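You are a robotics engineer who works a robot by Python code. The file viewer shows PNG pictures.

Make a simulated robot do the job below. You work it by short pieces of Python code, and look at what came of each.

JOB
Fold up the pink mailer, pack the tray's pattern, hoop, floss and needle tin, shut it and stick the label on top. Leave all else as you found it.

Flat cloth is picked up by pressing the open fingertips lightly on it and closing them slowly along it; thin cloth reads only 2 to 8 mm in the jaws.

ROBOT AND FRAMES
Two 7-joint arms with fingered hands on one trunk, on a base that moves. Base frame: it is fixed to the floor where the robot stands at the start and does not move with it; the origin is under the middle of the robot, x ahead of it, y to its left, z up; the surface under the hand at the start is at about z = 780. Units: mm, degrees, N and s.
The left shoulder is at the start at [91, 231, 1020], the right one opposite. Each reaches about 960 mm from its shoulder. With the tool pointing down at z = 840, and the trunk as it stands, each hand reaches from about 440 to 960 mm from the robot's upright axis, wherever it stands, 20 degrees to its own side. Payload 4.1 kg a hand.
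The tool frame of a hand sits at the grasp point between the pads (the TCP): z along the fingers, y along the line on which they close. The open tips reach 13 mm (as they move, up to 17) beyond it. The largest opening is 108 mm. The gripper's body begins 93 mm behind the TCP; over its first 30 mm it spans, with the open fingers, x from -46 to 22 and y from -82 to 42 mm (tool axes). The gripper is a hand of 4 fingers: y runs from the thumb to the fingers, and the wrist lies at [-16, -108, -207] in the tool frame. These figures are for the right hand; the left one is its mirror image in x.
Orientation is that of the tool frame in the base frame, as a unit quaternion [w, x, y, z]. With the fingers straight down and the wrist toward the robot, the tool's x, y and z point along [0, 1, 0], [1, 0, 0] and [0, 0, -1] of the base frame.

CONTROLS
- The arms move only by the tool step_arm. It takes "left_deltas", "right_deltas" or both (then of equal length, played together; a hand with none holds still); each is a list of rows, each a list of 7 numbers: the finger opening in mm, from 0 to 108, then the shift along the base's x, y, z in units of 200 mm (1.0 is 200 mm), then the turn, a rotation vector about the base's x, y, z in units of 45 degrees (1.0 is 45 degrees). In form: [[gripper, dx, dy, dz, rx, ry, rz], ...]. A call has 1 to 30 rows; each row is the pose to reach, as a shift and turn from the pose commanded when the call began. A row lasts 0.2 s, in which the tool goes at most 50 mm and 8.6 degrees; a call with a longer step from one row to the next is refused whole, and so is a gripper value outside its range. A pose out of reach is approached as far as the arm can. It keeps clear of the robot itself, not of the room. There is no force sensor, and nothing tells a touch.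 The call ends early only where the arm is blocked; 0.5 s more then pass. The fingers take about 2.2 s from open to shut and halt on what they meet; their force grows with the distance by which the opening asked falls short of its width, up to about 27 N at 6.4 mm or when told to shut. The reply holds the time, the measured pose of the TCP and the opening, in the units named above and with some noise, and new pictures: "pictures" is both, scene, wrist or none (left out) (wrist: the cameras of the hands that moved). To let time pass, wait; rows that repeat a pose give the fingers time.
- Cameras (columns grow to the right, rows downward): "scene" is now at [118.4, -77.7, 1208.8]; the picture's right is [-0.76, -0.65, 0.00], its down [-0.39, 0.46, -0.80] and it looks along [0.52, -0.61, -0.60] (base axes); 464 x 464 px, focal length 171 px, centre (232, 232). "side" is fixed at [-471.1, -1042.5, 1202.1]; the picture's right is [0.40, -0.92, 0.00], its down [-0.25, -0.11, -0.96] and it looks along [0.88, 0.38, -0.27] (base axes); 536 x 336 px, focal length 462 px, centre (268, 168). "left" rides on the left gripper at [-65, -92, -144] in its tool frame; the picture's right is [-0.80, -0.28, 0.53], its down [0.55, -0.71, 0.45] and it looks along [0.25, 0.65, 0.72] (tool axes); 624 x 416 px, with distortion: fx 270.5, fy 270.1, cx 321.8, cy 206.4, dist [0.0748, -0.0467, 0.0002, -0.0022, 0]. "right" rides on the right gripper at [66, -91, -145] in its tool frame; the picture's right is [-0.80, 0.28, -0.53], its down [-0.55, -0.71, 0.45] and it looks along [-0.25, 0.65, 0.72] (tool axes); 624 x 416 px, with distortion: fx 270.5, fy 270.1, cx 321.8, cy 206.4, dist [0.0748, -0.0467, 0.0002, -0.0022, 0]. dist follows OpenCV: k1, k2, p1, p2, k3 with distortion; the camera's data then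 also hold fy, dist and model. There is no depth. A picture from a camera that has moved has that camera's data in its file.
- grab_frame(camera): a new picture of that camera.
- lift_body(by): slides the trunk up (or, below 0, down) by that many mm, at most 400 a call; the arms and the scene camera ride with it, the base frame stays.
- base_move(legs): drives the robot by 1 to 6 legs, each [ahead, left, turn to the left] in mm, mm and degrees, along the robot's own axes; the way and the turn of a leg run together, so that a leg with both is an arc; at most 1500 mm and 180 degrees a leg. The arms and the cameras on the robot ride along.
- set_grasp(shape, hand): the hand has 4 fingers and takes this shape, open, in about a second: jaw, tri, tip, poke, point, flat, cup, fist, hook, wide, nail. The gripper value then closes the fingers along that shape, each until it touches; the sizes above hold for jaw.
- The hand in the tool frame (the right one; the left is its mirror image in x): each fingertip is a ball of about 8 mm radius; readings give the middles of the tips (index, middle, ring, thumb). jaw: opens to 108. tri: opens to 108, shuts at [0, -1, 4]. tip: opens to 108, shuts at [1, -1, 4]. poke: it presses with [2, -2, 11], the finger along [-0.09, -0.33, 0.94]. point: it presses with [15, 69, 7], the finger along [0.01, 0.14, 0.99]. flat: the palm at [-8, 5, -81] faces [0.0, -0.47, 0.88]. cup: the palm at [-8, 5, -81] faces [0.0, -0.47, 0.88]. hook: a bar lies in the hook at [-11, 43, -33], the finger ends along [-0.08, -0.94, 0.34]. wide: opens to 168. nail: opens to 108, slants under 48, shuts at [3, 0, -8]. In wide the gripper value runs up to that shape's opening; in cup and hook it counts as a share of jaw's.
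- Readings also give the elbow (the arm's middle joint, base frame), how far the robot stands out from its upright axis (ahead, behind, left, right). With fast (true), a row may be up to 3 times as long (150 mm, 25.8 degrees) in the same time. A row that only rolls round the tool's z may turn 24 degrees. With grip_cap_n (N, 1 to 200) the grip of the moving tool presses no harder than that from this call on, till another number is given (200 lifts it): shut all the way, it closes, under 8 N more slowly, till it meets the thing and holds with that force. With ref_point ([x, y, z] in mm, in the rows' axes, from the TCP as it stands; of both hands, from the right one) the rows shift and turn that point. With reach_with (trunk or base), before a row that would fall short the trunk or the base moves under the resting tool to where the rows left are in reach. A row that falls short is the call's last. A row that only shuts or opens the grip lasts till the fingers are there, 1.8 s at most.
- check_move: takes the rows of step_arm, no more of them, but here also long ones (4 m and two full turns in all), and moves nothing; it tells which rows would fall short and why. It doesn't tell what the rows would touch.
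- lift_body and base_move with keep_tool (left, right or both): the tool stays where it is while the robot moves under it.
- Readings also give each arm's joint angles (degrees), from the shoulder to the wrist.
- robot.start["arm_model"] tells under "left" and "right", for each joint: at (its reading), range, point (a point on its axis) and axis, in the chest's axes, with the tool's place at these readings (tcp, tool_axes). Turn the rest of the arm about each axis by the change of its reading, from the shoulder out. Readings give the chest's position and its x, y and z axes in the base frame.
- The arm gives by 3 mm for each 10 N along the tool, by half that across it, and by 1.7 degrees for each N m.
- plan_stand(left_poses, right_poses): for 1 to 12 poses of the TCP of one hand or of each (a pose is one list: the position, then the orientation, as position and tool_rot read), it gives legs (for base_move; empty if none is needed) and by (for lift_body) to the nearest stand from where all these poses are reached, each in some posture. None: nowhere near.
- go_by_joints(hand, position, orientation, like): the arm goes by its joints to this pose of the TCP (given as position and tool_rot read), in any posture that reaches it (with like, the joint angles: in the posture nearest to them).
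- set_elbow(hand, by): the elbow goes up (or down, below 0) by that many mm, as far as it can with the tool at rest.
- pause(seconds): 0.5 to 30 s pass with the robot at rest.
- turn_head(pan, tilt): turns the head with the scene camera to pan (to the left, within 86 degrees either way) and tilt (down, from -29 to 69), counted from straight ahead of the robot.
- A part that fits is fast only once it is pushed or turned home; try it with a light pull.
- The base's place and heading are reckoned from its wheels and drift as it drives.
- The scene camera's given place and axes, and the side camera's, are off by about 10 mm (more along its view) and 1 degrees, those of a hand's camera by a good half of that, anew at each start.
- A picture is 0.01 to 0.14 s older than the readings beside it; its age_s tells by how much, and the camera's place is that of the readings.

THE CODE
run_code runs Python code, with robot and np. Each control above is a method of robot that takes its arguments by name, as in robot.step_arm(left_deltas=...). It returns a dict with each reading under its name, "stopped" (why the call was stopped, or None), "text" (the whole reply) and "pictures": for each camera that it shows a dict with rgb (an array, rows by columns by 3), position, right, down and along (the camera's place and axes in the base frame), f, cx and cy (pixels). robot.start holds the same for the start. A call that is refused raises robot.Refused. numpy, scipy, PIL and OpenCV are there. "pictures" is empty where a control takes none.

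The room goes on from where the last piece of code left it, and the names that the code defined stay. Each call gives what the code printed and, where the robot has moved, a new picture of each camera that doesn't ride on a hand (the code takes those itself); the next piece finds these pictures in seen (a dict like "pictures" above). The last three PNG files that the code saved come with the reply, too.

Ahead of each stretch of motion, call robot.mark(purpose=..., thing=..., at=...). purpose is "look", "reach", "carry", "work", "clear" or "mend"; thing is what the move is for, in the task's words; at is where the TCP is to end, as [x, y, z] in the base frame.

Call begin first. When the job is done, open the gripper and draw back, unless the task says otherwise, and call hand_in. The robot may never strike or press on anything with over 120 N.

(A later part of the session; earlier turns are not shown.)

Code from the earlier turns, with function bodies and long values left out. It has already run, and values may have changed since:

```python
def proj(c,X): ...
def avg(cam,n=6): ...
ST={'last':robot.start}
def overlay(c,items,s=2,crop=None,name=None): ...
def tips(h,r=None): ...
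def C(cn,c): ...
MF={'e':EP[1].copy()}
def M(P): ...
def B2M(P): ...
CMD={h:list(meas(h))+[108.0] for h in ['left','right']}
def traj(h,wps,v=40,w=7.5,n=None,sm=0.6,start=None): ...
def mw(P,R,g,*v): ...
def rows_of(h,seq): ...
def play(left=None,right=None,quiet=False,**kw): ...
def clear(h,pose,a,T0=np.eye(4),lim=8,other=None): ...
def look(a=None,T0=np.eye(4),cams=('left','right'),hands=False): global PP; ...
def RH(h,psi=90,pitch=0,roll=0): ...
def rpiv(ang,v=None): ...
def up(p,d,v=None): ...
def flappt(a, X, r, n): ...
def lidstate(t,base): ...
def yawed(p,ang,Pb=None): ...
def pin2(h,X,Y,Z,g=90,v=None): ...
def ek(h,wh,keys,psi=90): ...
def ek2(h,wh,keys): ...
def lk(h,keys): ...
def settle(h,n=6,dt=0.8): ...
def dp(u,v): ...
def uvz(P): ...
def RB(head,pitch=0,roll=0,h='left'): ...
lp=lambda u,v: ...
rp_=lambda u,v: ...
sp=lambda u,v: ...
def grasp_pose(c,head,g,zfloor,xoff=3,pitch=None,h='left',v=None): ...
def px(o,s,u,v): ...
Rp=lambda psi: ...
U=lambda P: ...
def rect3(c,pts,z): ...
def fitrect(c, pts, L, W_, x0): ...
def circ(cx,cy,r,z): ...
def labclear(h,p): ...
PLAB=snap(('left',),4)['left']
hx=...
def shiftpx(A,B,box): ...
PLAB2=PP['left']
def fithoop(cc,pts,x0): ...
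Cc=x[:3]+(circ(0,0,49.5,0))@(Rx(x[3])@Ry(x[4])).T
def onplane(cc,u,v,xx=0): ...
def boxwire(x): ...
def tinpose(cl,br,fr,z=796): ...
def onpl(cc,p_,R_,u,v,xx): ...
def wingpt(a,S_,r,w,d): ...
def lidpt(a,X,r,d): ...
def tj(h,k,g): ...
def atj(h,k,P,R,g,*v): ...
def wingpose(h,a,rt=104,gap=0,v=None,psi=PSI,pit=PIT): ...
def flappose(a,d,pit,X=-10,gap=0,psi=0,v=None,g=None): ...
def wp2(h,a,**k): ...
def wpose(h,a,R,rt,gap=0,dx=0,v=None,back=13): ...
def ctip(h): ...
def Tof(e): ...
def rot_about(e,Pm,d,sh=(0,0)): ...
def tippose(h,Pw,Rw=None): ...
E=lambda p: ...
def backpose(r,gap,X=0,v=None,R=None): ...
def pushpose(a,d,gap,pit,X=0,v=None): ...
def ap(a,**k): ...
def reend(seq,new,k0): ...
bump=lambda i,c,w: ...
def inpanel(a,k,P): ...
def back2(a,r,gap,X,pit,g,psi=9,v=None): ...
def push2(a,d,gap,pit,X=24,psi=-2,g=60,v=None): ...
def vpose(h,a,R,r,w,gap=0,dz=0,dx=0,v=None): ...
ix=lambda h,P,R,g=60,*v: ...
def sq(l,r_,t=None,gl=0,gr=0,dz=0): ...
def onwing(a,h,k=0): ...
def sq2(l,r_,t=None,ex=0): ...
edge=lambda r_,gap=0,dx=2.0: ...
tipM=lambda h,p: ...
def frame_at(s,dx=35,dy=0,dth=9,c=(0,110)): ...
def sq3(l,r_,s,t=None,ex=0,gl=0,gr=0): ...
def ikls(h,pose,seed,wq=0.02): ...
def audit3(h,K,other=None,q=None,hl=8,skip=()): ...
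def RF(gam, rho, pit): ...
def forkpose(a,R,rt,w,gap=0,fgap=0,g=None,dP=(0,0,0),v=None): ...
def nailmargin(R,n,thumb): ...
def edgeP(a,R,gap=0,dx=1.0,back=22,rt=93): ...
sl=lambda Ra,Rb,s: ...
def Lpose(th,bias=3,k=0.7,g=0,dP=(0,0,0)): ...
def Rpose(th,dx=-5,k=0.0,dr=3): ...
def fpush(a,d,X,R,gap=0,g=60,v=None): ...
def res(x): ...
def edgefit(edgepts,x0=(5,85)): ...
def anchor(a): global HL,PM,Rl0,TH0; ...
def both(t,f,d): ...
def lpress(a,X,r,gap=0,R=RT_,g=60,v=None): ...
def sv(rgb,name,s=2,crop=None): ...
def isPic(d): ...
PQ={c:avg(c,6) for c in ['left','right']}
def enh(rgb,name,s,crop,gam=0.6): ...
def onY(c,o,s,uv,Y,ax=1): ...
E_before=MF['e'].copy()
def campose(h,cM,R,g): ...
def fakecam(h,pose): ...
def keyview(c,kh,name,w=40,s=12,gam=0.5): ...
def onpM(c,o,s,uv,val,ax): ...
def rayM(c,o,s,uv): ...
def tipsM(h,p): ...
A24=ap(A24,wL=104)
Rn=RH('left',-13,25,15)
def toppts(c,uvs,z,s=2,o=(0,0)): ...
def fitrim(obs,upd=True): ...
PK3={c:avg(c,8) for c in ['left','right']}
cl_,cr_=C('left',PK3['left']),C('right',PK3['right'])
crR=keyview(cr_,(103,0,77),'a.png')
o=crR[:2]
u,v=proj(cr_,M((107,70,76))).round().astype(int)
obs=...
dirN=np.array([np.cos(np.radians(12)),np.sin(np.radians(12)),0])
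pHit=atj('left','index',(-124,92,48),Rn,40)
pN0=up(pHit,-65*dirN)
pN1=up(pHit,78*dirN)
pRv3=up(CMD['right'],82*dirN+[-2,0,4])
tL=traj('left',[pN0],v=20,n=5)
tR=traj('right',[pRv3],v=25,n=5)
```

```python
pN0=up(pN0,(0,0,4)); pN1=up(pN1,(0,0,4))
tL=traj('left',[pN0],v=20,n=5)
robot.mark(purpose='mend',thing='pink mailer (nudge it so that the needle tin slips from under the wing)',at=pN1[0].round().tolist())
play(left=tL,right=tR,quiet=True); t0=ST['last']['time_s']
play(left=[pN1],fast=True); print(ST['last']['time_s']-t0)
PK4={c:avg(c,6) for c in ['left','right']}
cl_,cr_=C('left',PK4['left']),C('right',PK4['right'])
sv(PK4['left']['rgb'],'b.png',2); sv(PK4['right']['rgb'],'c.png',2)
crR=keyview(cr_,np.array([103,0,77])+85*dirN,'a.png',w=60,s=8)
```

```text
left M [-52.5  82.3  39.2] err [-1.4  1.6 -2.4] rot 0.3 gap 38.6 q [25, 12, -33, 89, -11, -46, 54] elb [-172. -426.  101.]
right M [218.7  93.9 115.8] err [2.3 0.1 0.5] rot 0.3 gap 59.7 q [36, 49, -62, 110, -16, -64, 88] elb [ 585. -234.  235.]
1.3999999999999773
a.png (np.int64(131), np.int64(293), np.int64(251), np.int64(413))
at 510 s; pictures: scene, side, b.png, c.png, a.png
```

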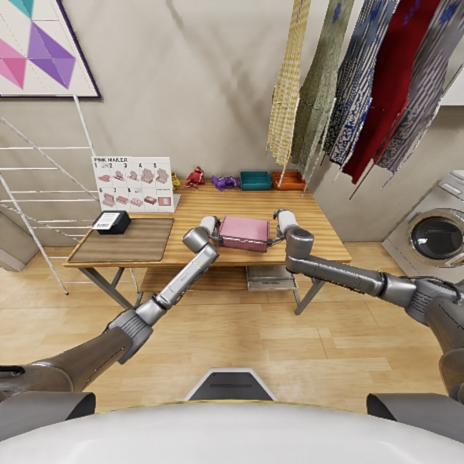

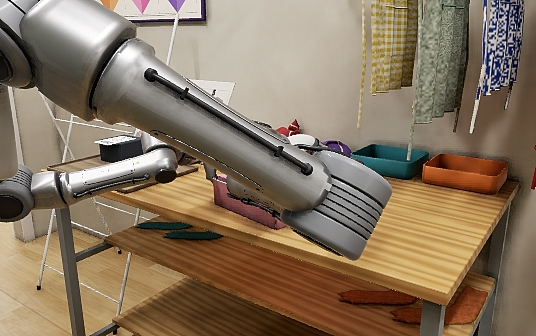

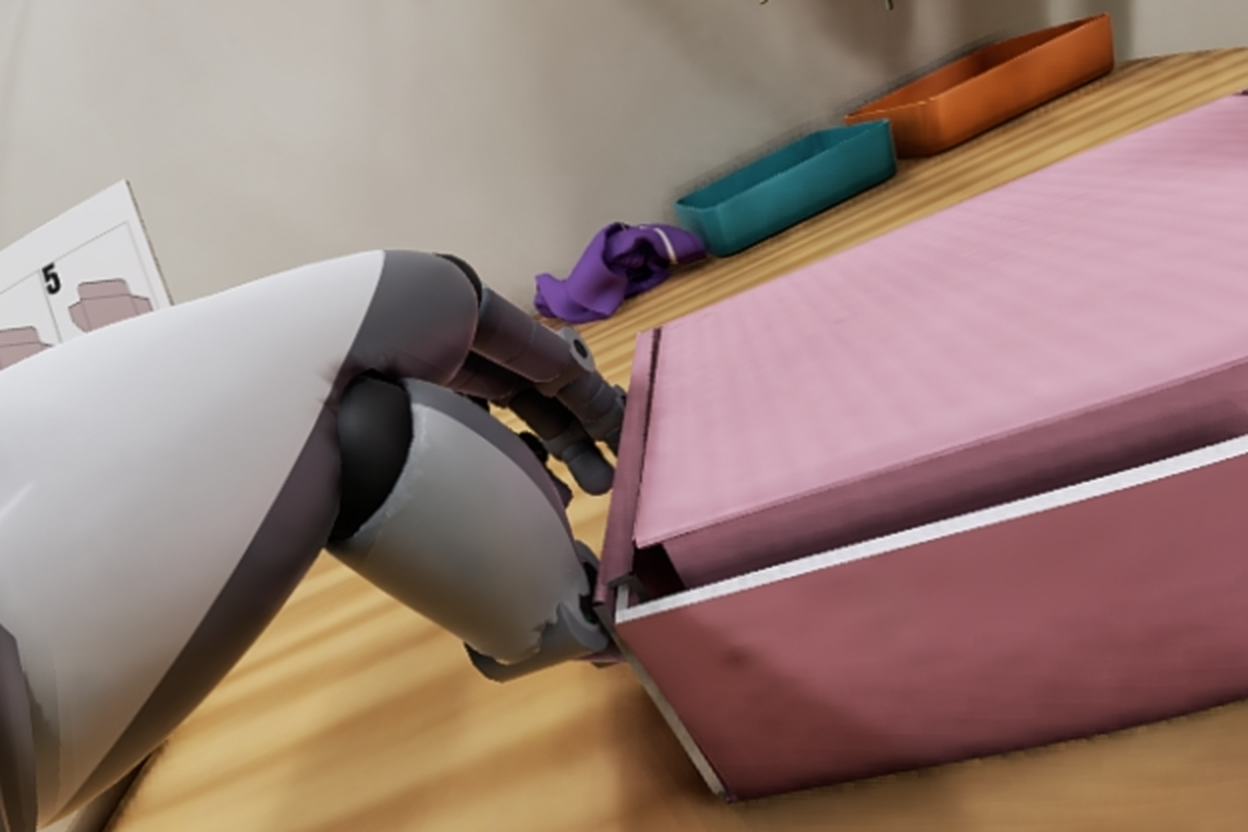

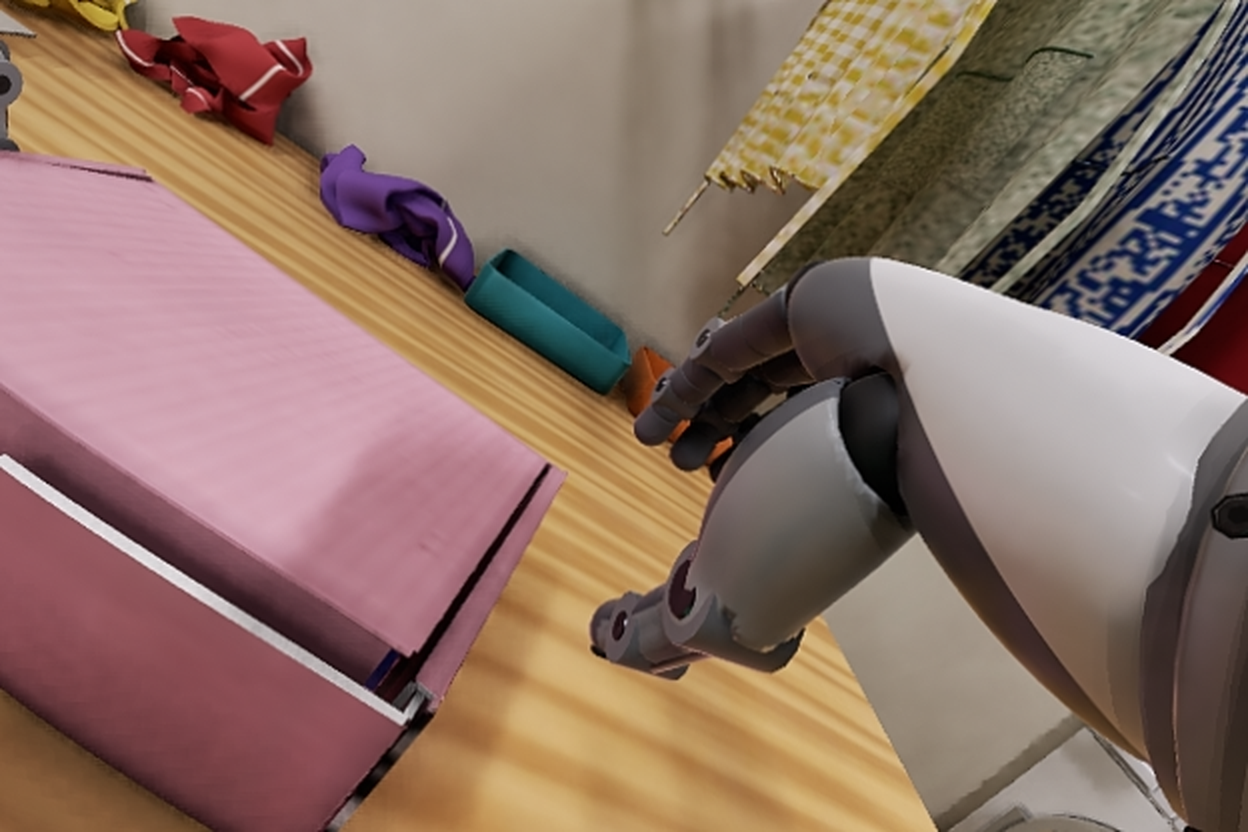

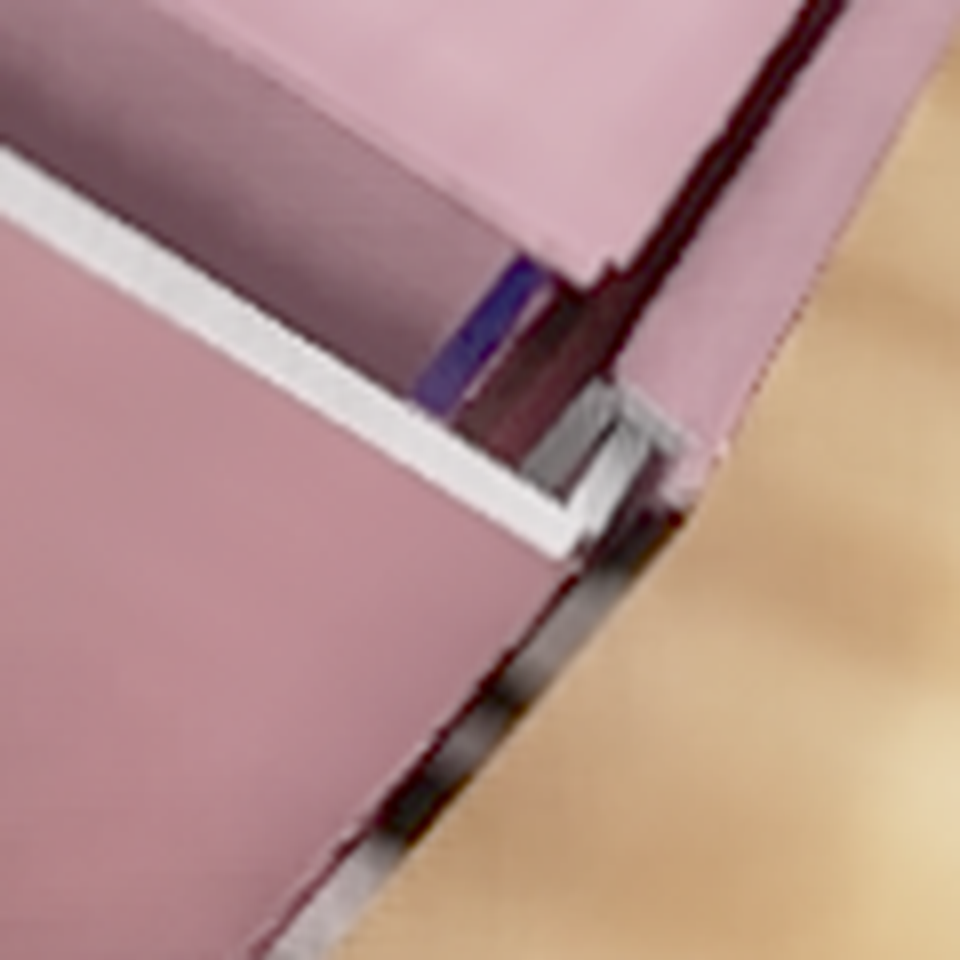

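```python
o=crR[:2]
obs=[(cr_,(567,565),o,8,(113.7,-4,73)),(cr_,(567,473),(0,0),2,(115.5,150,73)),(cl_,(619,624),(0,0),2,(-113.7,-4,73)),(cl_,(637,333),(0,0),2,(-116.5,150,73))]
fitrim(obs)
print('cams',B2M(cr_['position']),B2M(cl_['position']),'corner',uvz(M([116,-5,0])),uvz(M([-116,-5,0])))
print('ref: front corner',onY(cr_,o,8,(567,565),73,2),'wall inner top',onY(cr_,o,8,(602,377),73,2),'lid corner',onY(cr_,o,8,(610,272),81.5,2),'flap',onY(cr_,o,8,(522,252),79.5,2))
for nm,uvs in [('tin left',[(522,252),(412,398)]),('tin right',[(550,280),(500,345),(447,420)]),('wing edge',[(562,290),(455,428)])]:
    print(nm,[onY(cr_,o,8,uv,13,2).tolist() for uv in uvs])
enh(cr_['rgb'],'a.png',24,(175,317,220,357),0.38)
print('lid L',onY(cl_,(0,0),2,(636,546),3,1))
print(ST['last']['text'])
```

```text
pose [ 458.5 -575.6  -23.6] shift [79.7 19.8] dth 2.1 res [ 1.4  0.7 -1.8 -0.5 -1.3  0.1  1.4 -1. ]
cams [  99.6 -100.1  190.1] [-76.4 -70.  140.7] corner [ 539.8 -580.2  780.4] [ 586.6 -353.   780.4]
ref: front corner [113.   -4.1  73. ] wall inner top [108.9   6.9  73. ] lid corner [105.3   5.1  81.5] flap [100.5   5.   79.5]
tin left [[101.1, 68.1, 13.0], [101.1, 50.2, 13.0]]
tin right [[104.8, 67.2, 13.0], [104.5, 58.9, 13.0], [104.6, 50.2, 13.0]]
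wing edge [[106.2, 67.0, 13.0], [105.6, 50.0, 13.0]]
lid L [-106.3    3.    82.1]
time_s: 510.2
left_position: [572.1, -483.6, 819.6]
left_tool_rot: [0.245, 0.774, 0.584, 0.033]
left_finger_gap: 38.6
left_shape: jaw
left_fingertips: [[-9.2, 27.8, 4.5], [9.4, 27.9, 4.3], [28.0, 27.9, 0.7], [1.2, -28.5, 4.7]]
left_joint angles: [24.7, 11.9, -32.6, 88.8, -10.8, -46.5, 53.7]
left_elbow: [166.1, -155.1, 881.0]
right_position: [464.9, -733.0, 896.2]
right_tool_rot: [0.219, 0.764, 0.583, 0.169]
right_finger_gap: 59.7
right_shape: jaw
right_fingertips: [[9.5, 38.1, 4.2], [-10.6, 36.3, 4.0], [-26.8, 37.8, 0.3], [-4.1, -37.7, 3.4]]
right_joint angles: [36.1, 49.3, -62.0, 110.0, -16.1, -63.7, 88.3]
right_elbow: [10.6, -920.8, 1015.7]
left joints allow a turn about the tool's z of: [350.0, -40.0]
trunk travel left (down, up): [-719.0, 221.0]
robot x, y, heading: [-157.6, -374.4, -13.9]
stands out: [787.0, 289.0, 364.0, 563.0]
chest position: [-154.2, -375.9, 1213.5]
chest axes: [[0.971, -0.2389, -0.0038], [0.2389, 0.971, 0.0006], [0.0035, -0.0015, 1.0]]
head pan, tilt: [0.0, 44.9]
at 510 s; pictures: a.png
```

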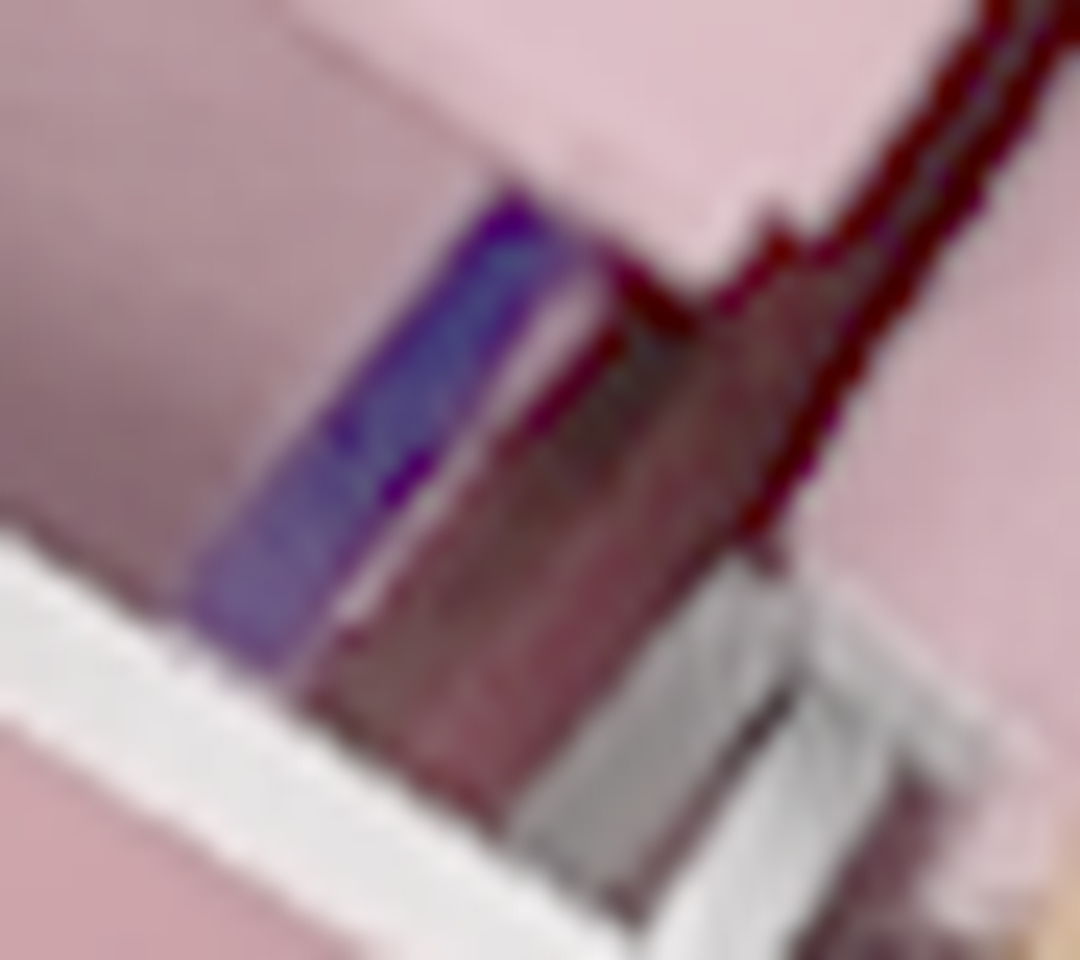

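```python
pL4=up(CMD['left'],(-45,-14,30))
print(B2M(fakecam('left',pL4)['position']) if False else '')
robot.mark(purpose='clear',thing='pink mailer',at=pL4[0].round().tolist())
play(left=traj('left',[pL4],v=22))
PK5={c:avg(c,8) for c in ['left','right']}
cl_,cr_=C('left',PK5['left']),C('right',PK5['right'])
print(B2M(cl_['position']))
crL=keyview(cl_,(-103,0,77),'a.png',w=45,s=11,gam=0.45)
sv(PK5['left']['rgb'],'b.png',2)
```

```text
left M [-175.6   52.8   71.6] err [-2.1  1.3 -0. ] rot 0.3 gap 38.6 q [24, 18, -31, 97, -4, -50, 51] elb [-309. -447.  110.]
right M [141.3  69.  115.8] err [2.  0.  0.5] rot 0.4 gap 59.7 q [36, 49, -62, 110, -16, -64, 88] elb [ 496. -272.  235.]
[-119.3  -85.   172.2]
a.png (np.int64(416), np.int64(241), np.int64(506), np.int64(331))
at 512 s; pictures: scene, side, a.png, b.png
```

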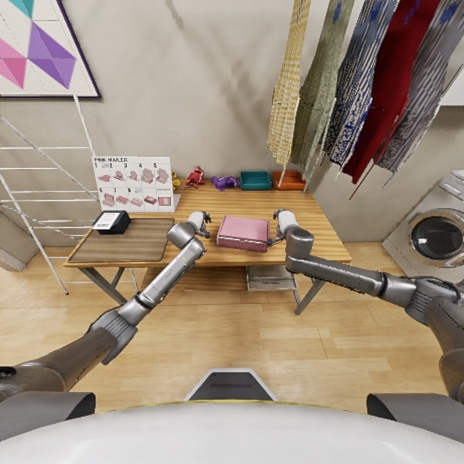

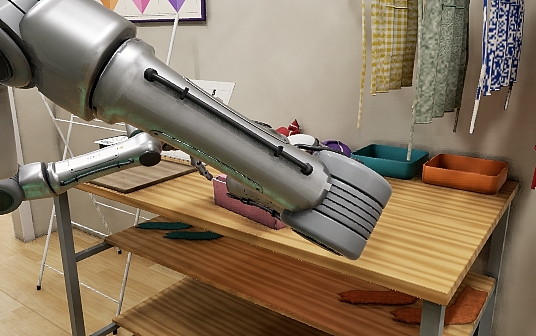

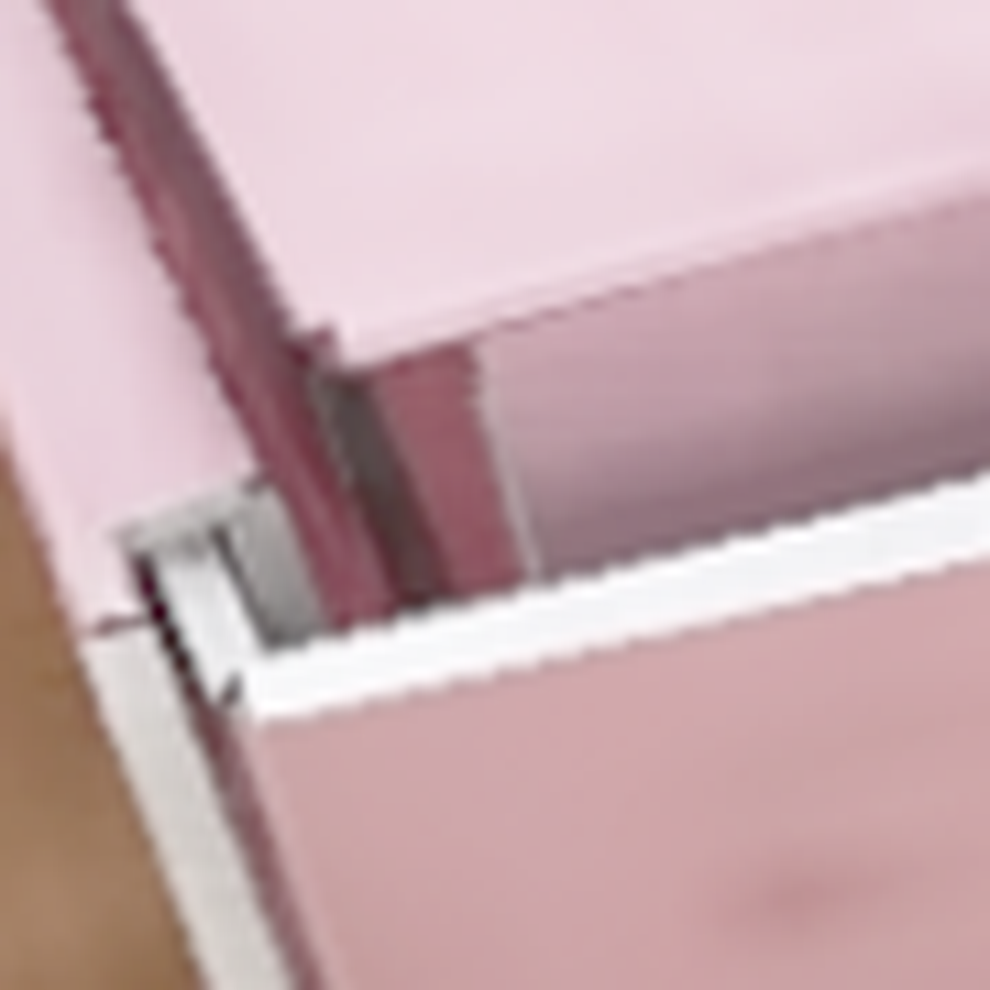

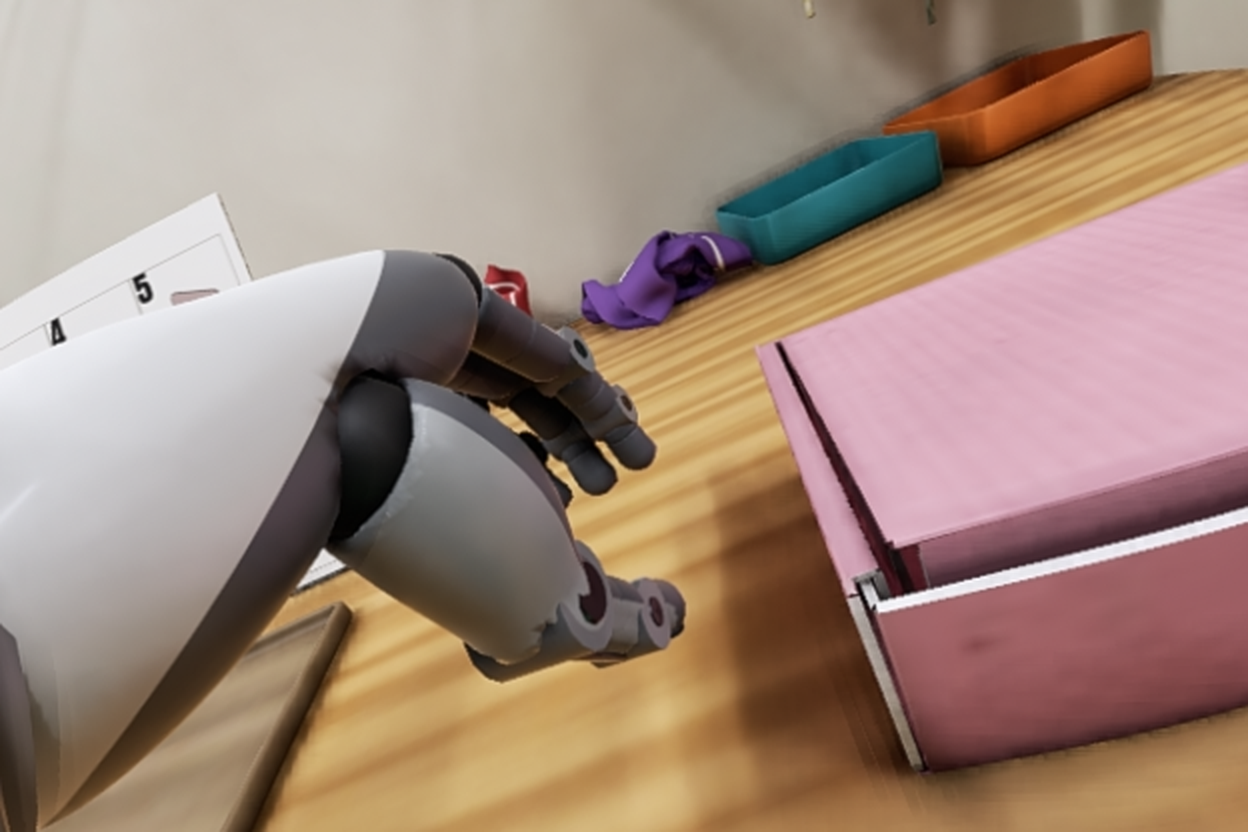

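```python
o=crL[:2]
print('ref: lid corner',onY(cl_,o,11,(322,335),81.8,2),'flap',onY(cl_,o,11,(478,342),79.8,2),'wall inner top',onY(cl_,o,11,(268,470),73,2),'front corner',onY(cl_,o,11,(255,722),73,2))
for slope in [0.15,0.25,0.42]:
  out=[]
  for uv in [(315,385),(355,495),(397,610)]:
    p,d=rayM(cl_,o,11,uv); t=(7+slope*(80-p[2])-p[1])/(d[1]+slope*d[2]); out.append(p+t*d)
  out=np.array(out); print(slope,out.round(1).tolist(),np.degrees(np.arctan2(out[2,0]-out[0,0],out[0,2]-out[2,2])).round(1))
for z in [2,8,20,26]:
    print(z,[onY(cl_,o,11,uv,z,2)[:2].tolist() for uv in [(372,370),(472,345),(522,575),(452,595)]])
enh(cl_['rgb'],'a.png',7,(375,160,515,310),0.4)
im=np.array(cl_['rgb'],float); print(im[277:284,455:459].mean((0,1)),im[286:292,459:462].mean((0,1)))
```

```text
ref: lid corner [-106.3    4.7   81.8] flap [-101.1    4.4   79.8] wall inner top [-109.3    7.3   73. ] front corner [-113.7   -3.8   73. ]
0.15 [[-106.7, 7.5, 76.6], [-106.3, 8.6, 69.1], [-105.9, 9.9, 60.7]] 2.8
0.25 [[-106.6, 8.0, 76.1], [-106.1, 10.1, 67.4], [-105.5, 12.6, 57.5]] 3.4
0.42 [[-106.4, 9.2, 74.9], [-105.5, 14.1, 63.0], [-104.4, 20.2, 48.6]] 4.3
2 [[-93.0, 79.7], [-86.3, 79.6], [-91.0, 60.2], [-95.4, 60.0]]
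8 [[-93.9, 73.9], [-87.5, 73.8], [-92.0, 55.1], [-96.2, 54.9]]
20 [[-95.7, 62.3], [-89.8, 62.1], [-94.0, 44.8], [-97.9, 44.7]]
26 [[-96.7, 56.5], [-91.0, 56.3], [-95.0, 39.7], [-98.8, 39.5]]
[78.7 28.4 35.8] [72.  26.3 33.5]
at 512 s; pictures: a.png
```

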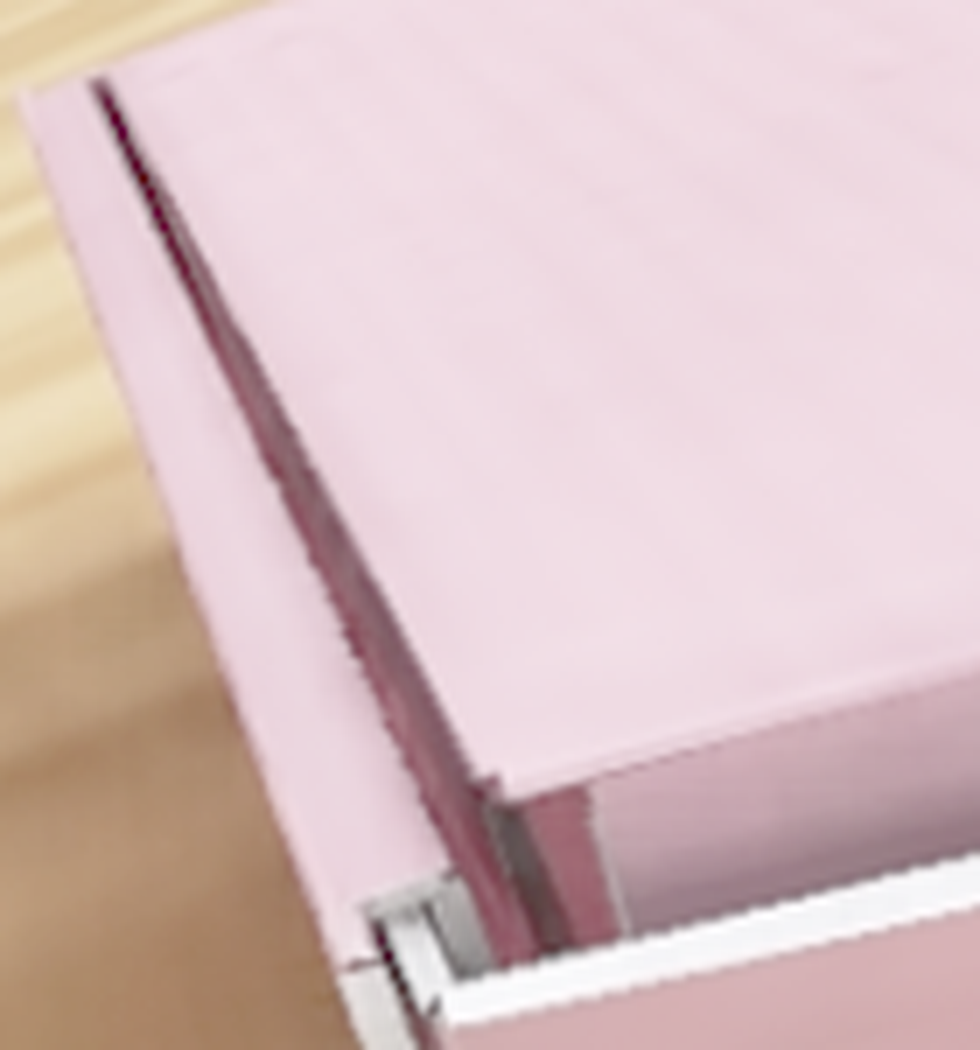

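```python
Ecur=MF['e'].copy(); MF['e']=E_before.copy()
c_=C('left',PQ['left'])
print('cam',B2M(c_['position']))
for z in [14,20,26]:
    print(z,'boundary',[onY(c_,(400,310),12,uv,z,2)[:2].tolist() for uv in [(365,395),(500,430)]],'green far',onY(c_,(400,310),12,(440,355),z,2)[:2],'orange near',onY(c_,(400,310),12,(460,570),z,2)[:2])
MF['e']=Ecur
c3_=C('left',PK3['left']); 
# hoop thickness from the two views over the tray
enh(PLAB2['rgb'],'a.png',6,(260,185,420,350),0.8); enh(PLAB['rgb'],'b.png',6,(270,195,420,350),0.8)
print(hx, Cc[:,2].mean())
```

```text
cam [-200.8 -115.   152.8]
14 boundary [[-29.6, 103.5], [-29.3, 90.4]] green far [-22.7 101.5] orange near [-44.5  82. ]
20 boundary [[-37.0, 94.0], [-36.7, 81.6]] green far [-30.4  92.2] orange near [-51.3  73.5]
26 boundary [[-44.4, 84.6], [-44.1, 72.7]] green far [-38.1  82.8] orange near [-58.  65.]
[617.1  95.7  49.3] 800.9029335505702
at 512 s; pictures: a.png, b.png
```

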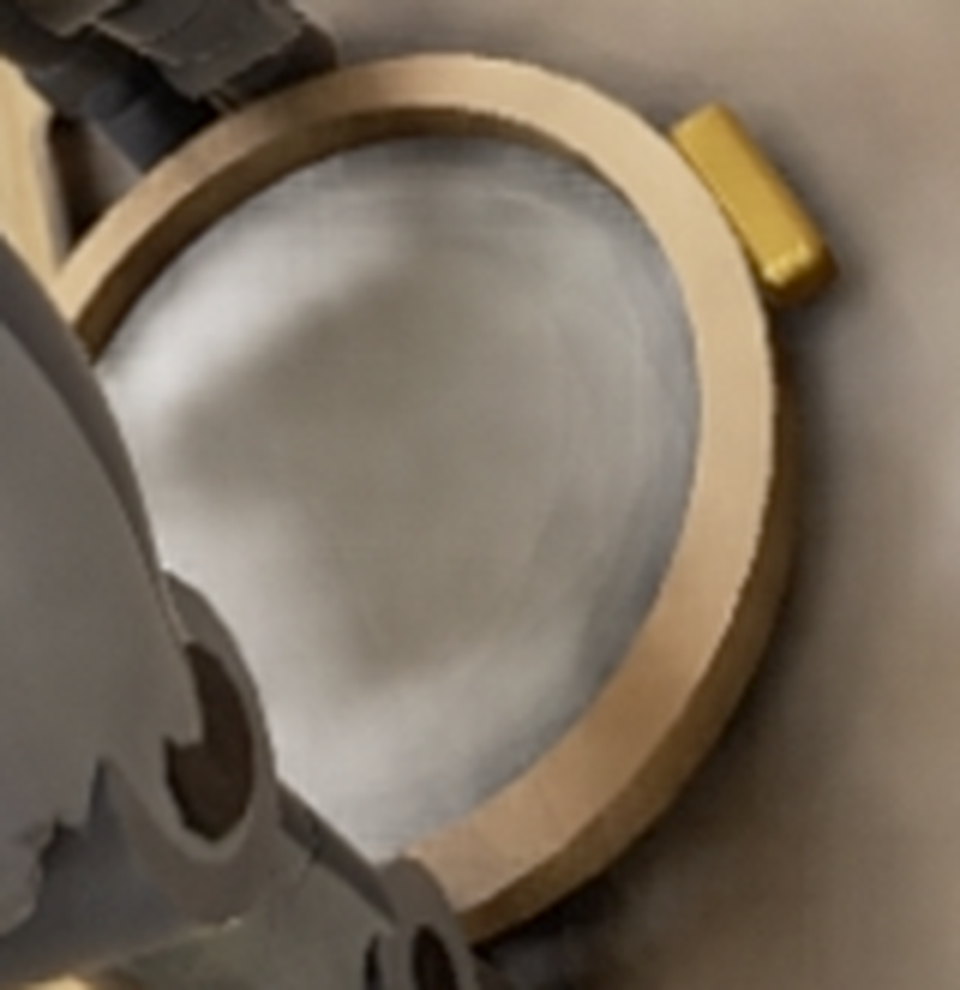

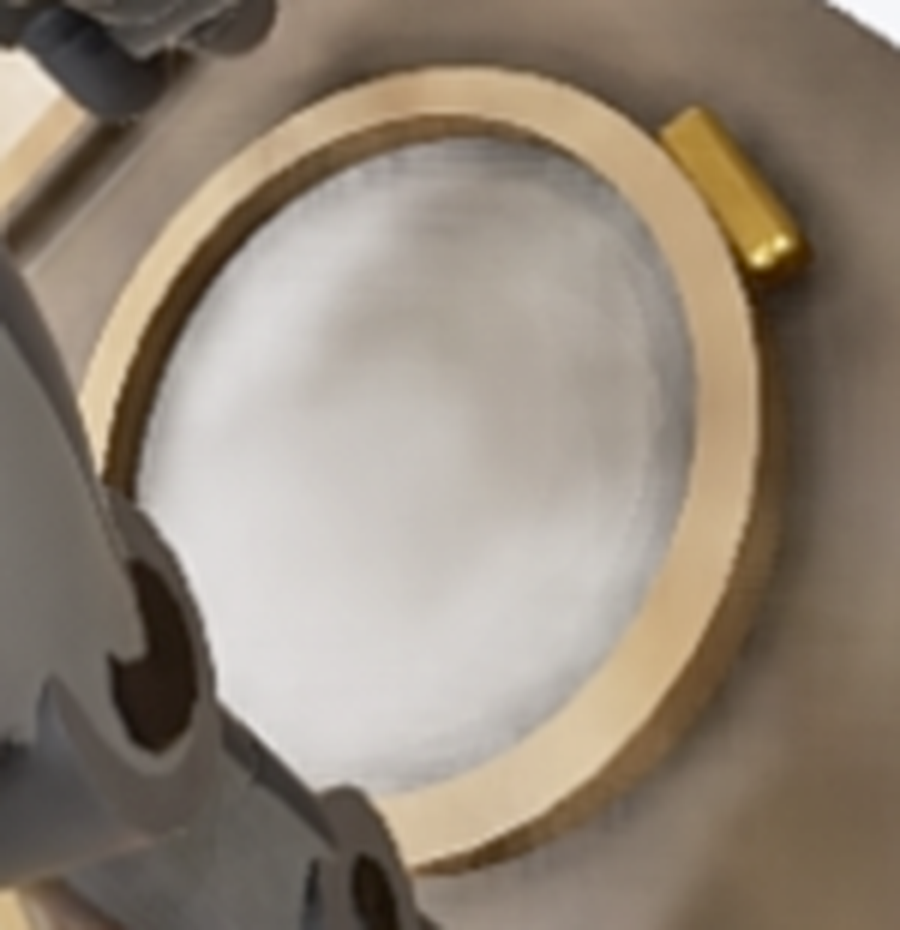

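```python
A25=ap(A24,wL=93,f=86.5,b=91,lid=85.2)
RLh=RH('left',4,55,0); RRn=RH('right',45,33,0)
print('nail R thumb',nailmargin(RRn,np.array([0,1,0.]),True),'nail L fingers',nailmargin(RLh,np.array([0,0.4,-0.92]),False))
lh=lambda X,Y,Z,v=None: atj('left','middle',(X,Y,Z),RLh,50,*([v] if v else []))
rn=lambda X,Y,Z,v=None: atj('right','thumb',(X,Y,Z),RRn,60,*([v] if v else []))
pLh=lh(-52,-7.5,80.3); pRn=rn(0,-5,74)
print(tipsM('left',pLh),tipsM('right',pRn))
WL_=[mw((-165,5,92),RH('left',-6,38,8),45),mw((-115,-25,88),RH('left',0,50,2),50),lh(-52,-10,90)]
WR_=[mw((95,45,135),RH('right',25,33),60),rn(10,-26,92)]
tL=traj('left',WL_,v=30); tR=traj('right',WR_,v=30,n=len(tL))
qa=audit3('left',[(p,A25) for p in tL]+[(pLh,A25)],hl=10,other=pRn)
qb=audit3('right',[(p,A25) for p in tR]+[(pRn,A25)],hl=10,other=pLh)
print(robot.check_move(left_deltas=rows_of('left',tL+[pLh]),right_deltas=rows_of('right',tR+[pRn]))['text'])
```

```text
nail R thumb 6.4 nail L fingers 7.8
{'index': array([-33.2,  -8.8,  80.3]), 'middle': array([-52. ,  -7.5,  80.3]), 'thumb': array([-48. , -47.2,  26.7])} {'index': array([-55. ,  31.8, 114.4]), 'middle': array([-41.7,  45.1, 114.4]), 'thumb': array([-0., -5., 74.])}
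[-171.   40.   77.] 41 [21, 18, -31, 99, -9, -49, 51]  {} {}
[-167.   20.   85.] 43 [17, 17, -31, 102, -17, -45, 51]  {} {}
[-154.    1.   90.] 46 [12, 14, -31, 103, -27, -39, 51]  {} {}
[-132.  -14.   89.] 48 [8, 10, -30, 102, -38, -31, 52]  {} {}
[-107.  -24.   85.] 50 [3, 3, -28, 99, -49, -23, 53]  {} {}
[-81. -29.  77.] 50 [0, -4, -24, 96, -57, -14, 53]  {} {}
[-57. -31.  70.] 50 [-3, -13, -19, 93, -63, -5, 49]  {} {'lid/index': 8.1, 'lid/middle': 7.4, 'flap/index': 8.1, 'flap/middle': 7.4}
[-44. -33.  65.] 50 [-5, -18, -16, 91, -64, 1, 45]  {} {'lid/index': 7.6, 'lid/middle': 6.5, 'lid/ring': 9.4, 'flap/index': 7.5, 'flap/middle': 6.4, 'flap/ring': 9.3, 'OTHER/index': 4.2}
[-44. -30.  56.] 50 [-5, -21, -13, 89, -64, 4, 43]  {'tbl/thumb': 18} {'f/index': 0.6, 'f/middle': 0.3, 'f/ring': 3.2, 'lid/index': 3.7, 'lid/middle': 2.0, 'lid/ring': 4.0, 'flap/index': 3.1, 'flap/middle': 1.6, 'flap/ring': 3.8, 'OTHER/index': 1.1}
[130.  64. 119.] 60 [36, 50, -63, 110, -16, -61, 88]  {} {}
[113.  55. 127.] 60 [37, 51, -63, 111, -15, -55, 86]  {} {}
[ 93.  45. 132.] 60 [38, 52, -64, 112, -15, -50, 85]  {} {}
[ 70.  33. 130.] 60 [39, 51, -66, 112, -15, -46, 83]  {} {}
[ 45.  21. 126.] 60 [40, 50, -67, 112, -15, -43, 82]  {} {}
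[ 20.   9. 121.] 60 [41, 48, -68, 111, -15, -40, 81]  {} {}
[ -2.  -1. 117.] 60 [42, 47, -70, 110, -15, -37, 80]  {} {}
[-15.  -7. 115.] 60 [42, 46, -71, 109, -15, -36, 79]  {} {}
[-25.  14.  97.] 60 [42, 43, -70, 103, -16, -32, 79]  {} {'f/thumb': -6.0, 'lid/thumb': 3.4, 'flap/thumb': -0.3, 'OTHER/thumb': 1.1}
every row is in reach
left fingertips at the last pose, as now bent (base frame): [[461.0, -540.0, 857.0], [470.0, -524.0, 857.0], [475.0, -506.0, 859.0], [438.0, -516.0, 811.0]]
right fingertips at the last pose, as now bent (base frame): [[509.0, -539.0, 895.0], [515.0, -557.0, 894.0], [521.0, -573.0, 897.0], [454.0, -575.0, 855.0]]
at 512 s; pictures: scene, side
```

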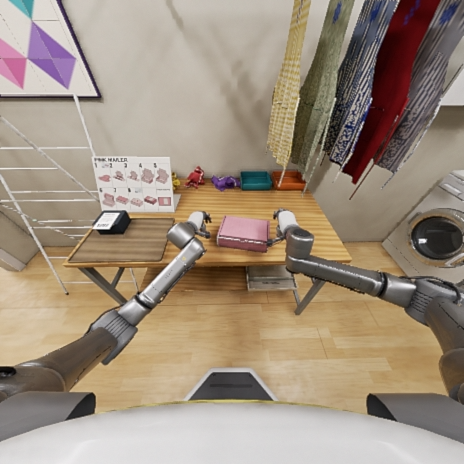

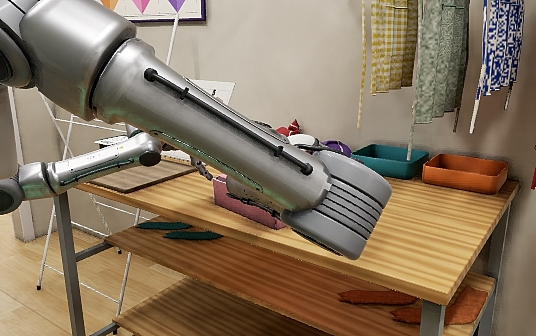

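```python
print([ (j['range']) for j in robot.start['arm_model']['left']['joints']] if 'joints' in robot.start['arm_model']['left'] else robot.start['arm_model']['left'])
WL_=[mw((-165,5,92),RH('left',-6,38,8),45),mw((-115,-25,88),RH('left',0,50,2),50),lh(-57,-9,88)]
WR_=[mw((95,42,135),RH('right',25,33),60),mw((15,-5,118),RRn,60),rn(2,-19,82)]
tL=traj('left',WL_,v=26); tR=traj('right',WR_,v=26); n=max(len(tL),len(tR)); tL=traj('left',WL_,v=26,n=n); tR=traj('right',WR_,v=26,n=n)
print([min(clear('right',p,A25,lim=30,other=q).values(),default=30) for p,q in zip(tR,tL)])
print([min(clear('left',p,A25,lim=30).values(),default=30) for p in tL])
robot.mark(purpose='mend',thing='lid of the pink mailer (ease it up by the notch to free the needle tin)',at=rn(0,-3,74)[0].round().tolist())
play(left=tL,right=tR)
look(A25,hands=True,cams=('left','right'))
```

```text
{'at': [107.52, 25.62, -79.22, 73.9, -105.68, 78.98, -106.64], 'range': [[-66.0, 170.0], [-23.0, 147.0], [-147.0, 147.0], [2.0, 144.0], [-164.0, 164.0], [-115.0, 115.0], [-172.0, 172.0]], 'point': [[66.8, 167.8, 0.2], [87.5, 233.1, 27.1], [195.7, 239.1, 65.1], [450.8, 221.9, 151.5], [514.5, 132.9, 164.4], [541.0, -97.0, 131.5], [574.4, -97.2, 87.7]], 'axis': [[0.0009, -0.956, -0.2935], [-0.304, -0.2799, 0.9106], [-0.9422, -0.0528, -0.3308], [0.325, 0.0957, -0.9409], [-0.3394, 0.9404, -0.0216], [0.762, 0.2884, 0.5798], [-0.6061, 0.0027, 0.7954]], 'slides': [False, False, False, False, False, False, False], 'tcp': [650.4, -113.9, -74.8], 'tool_axes': [[0.0001, 1.0, -0.0034], [1.0, 0.0, 0.0054], [0.0054, -0.0034, -1.0]]}
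[25.9, 22.3, 18.4, 15.5, 13.5, 16.3, 18.4, 10.0, 8.9]
[30, 30, 30, 30, 19.1, 14.4, 9.1, 5.4, 4.6]
left M [-50.9 -33.   63.5] err [-2.3 -1.1  0.2] rot 0.5 gap 47.6 q [6, 8, -36, 92, -82, -24, 91] elb [-231. -557.   54.]
right M [-21.9   0.1 104.6] err [ 0.8  0.2 -0.4] rot 0.2 gap 59.7 q [42, 44, -71, 107, -15, -35, 79] elb [ 451. -242.  237.]
at 514 s; pictures: scene, side, a.png, b.png
```

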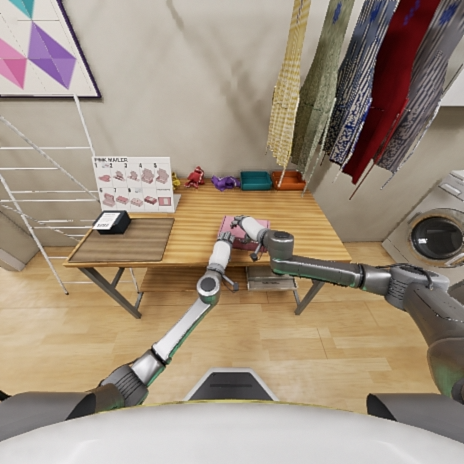

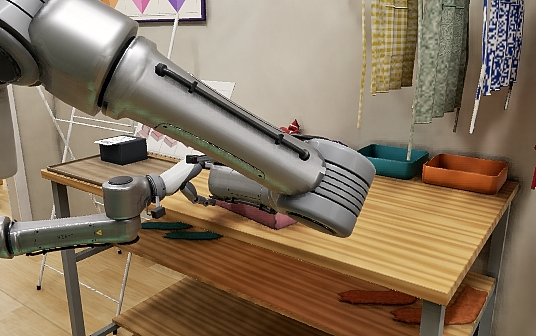

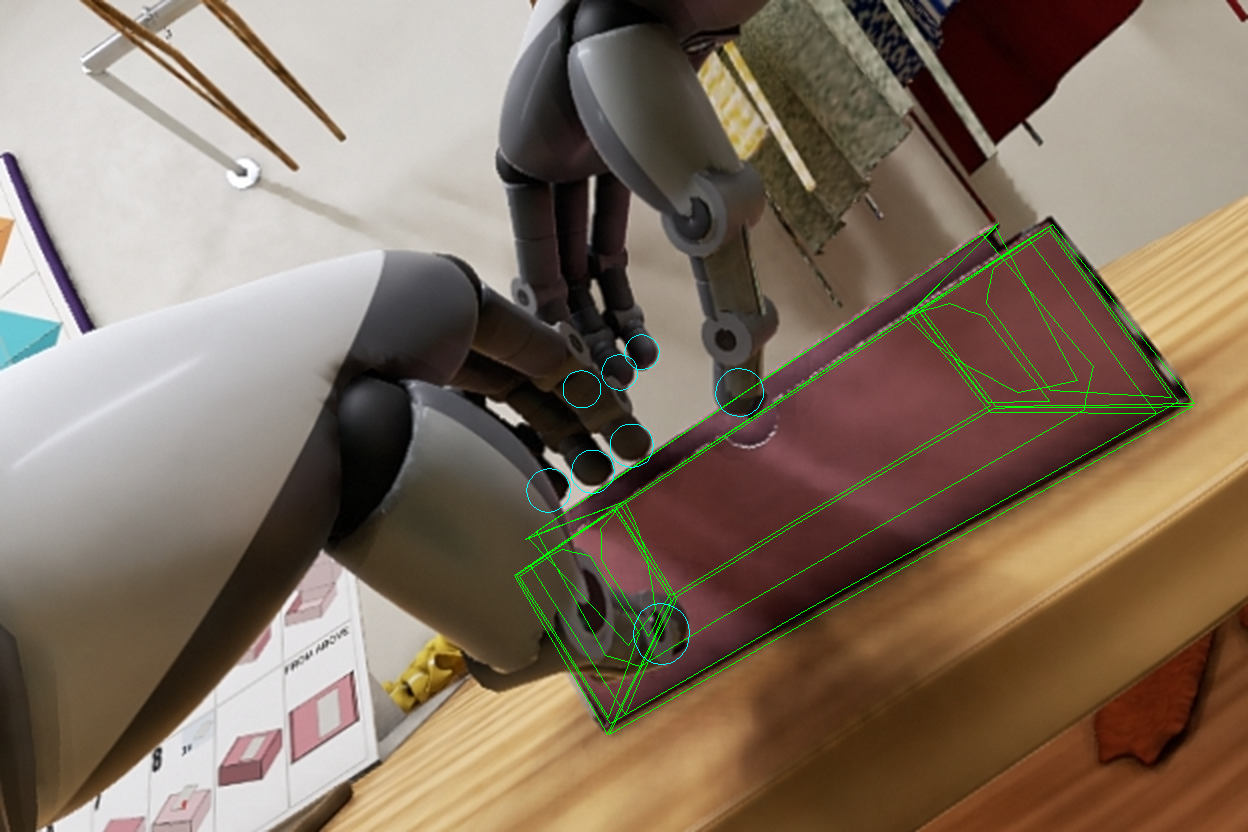

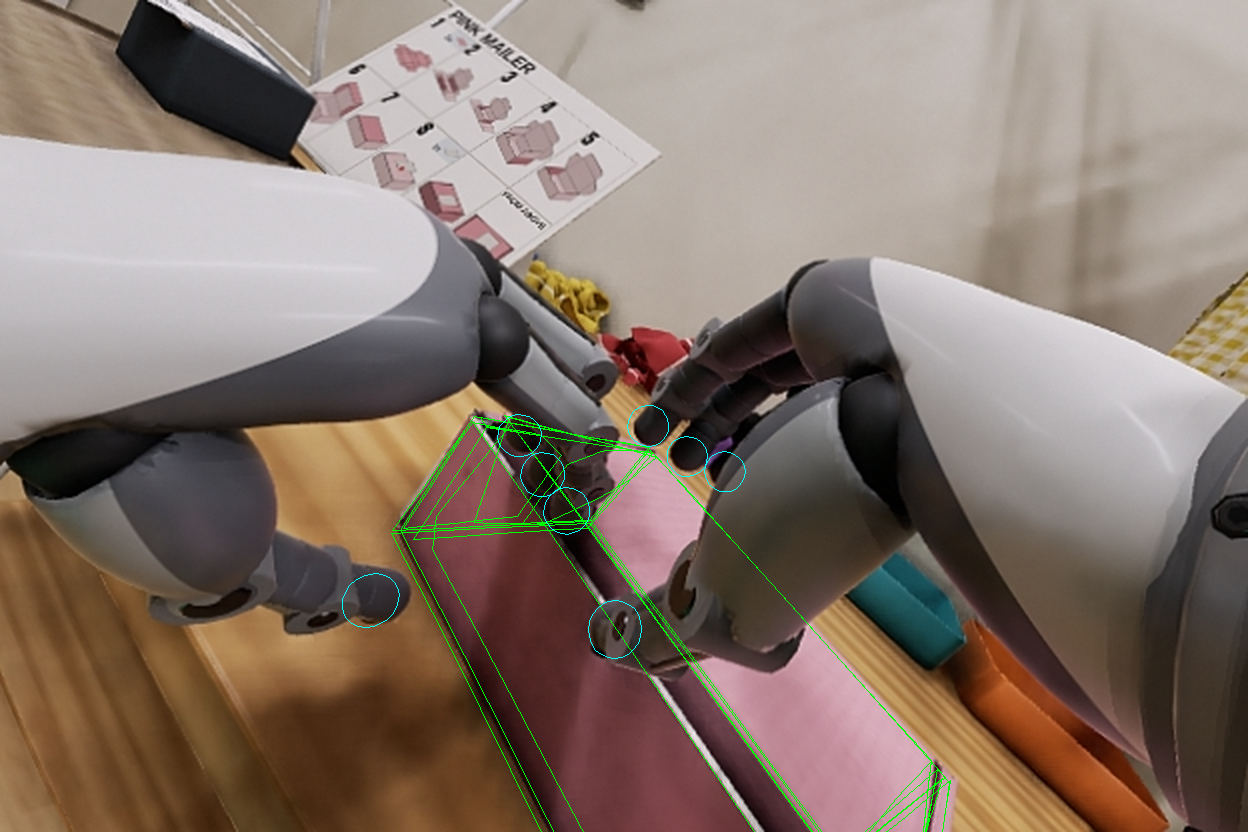

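```python
PV={c:avg(c,5) for c in ['left','right']}
cl_,cr_=C('left',PV['left']),C('right',PV['right'])
def gam(c,g=0.6):
    c=dict(c); c['rgb']=((np.array(c['rgb'],float)/255)**g*255).astype(np.uint8); return c
th=np.linspace(0,np.pi,13)
def rimitems(yw=-4,yl=4.5,zl=82):
    return [('line',M(np.array([[-113.7,yw,73],[-11,yw,73]]+[[-11*np.cos(t),yw+0.06*11*np.sin(t),73-11*np.sin(t)] for t in th]+[[113.7,yw,73]])),(0,255,0)),('line',M(np.array([[-106,yl,zl],[106,yl,zl]])),(255,255,0))]
balls=lambda: [('ball',t,(0,255,255),8) for h in ['left','right'] for t in tips(h)]
overlay(gam(cl_),rimitems()+balls(),8,(265,145,415,265),'a.png'); overlay(gam(cr_),rimitems()+balls(),7,(215,185,385,350),'b.png')
print([B2M(t).round(1) for t in tips('left')],[B2M(t).round(1) for t in tips('right')])
```

```text
[array([-41.2, -10.6,  87.3]), array([-59.4,  -9.7,  87.6]), array([-77.1, -12. ,  90.9]), array([-54.4, -49.8,  34.9])] [array([-52.8,  17.8, 121.8]), array([-37.4,  30.8, 120.9]), array([-25.4,  41.7, 124.8]), array([  2. , -18.2,  81.3])]
at 514 s; pictures: a.png, b.png
```

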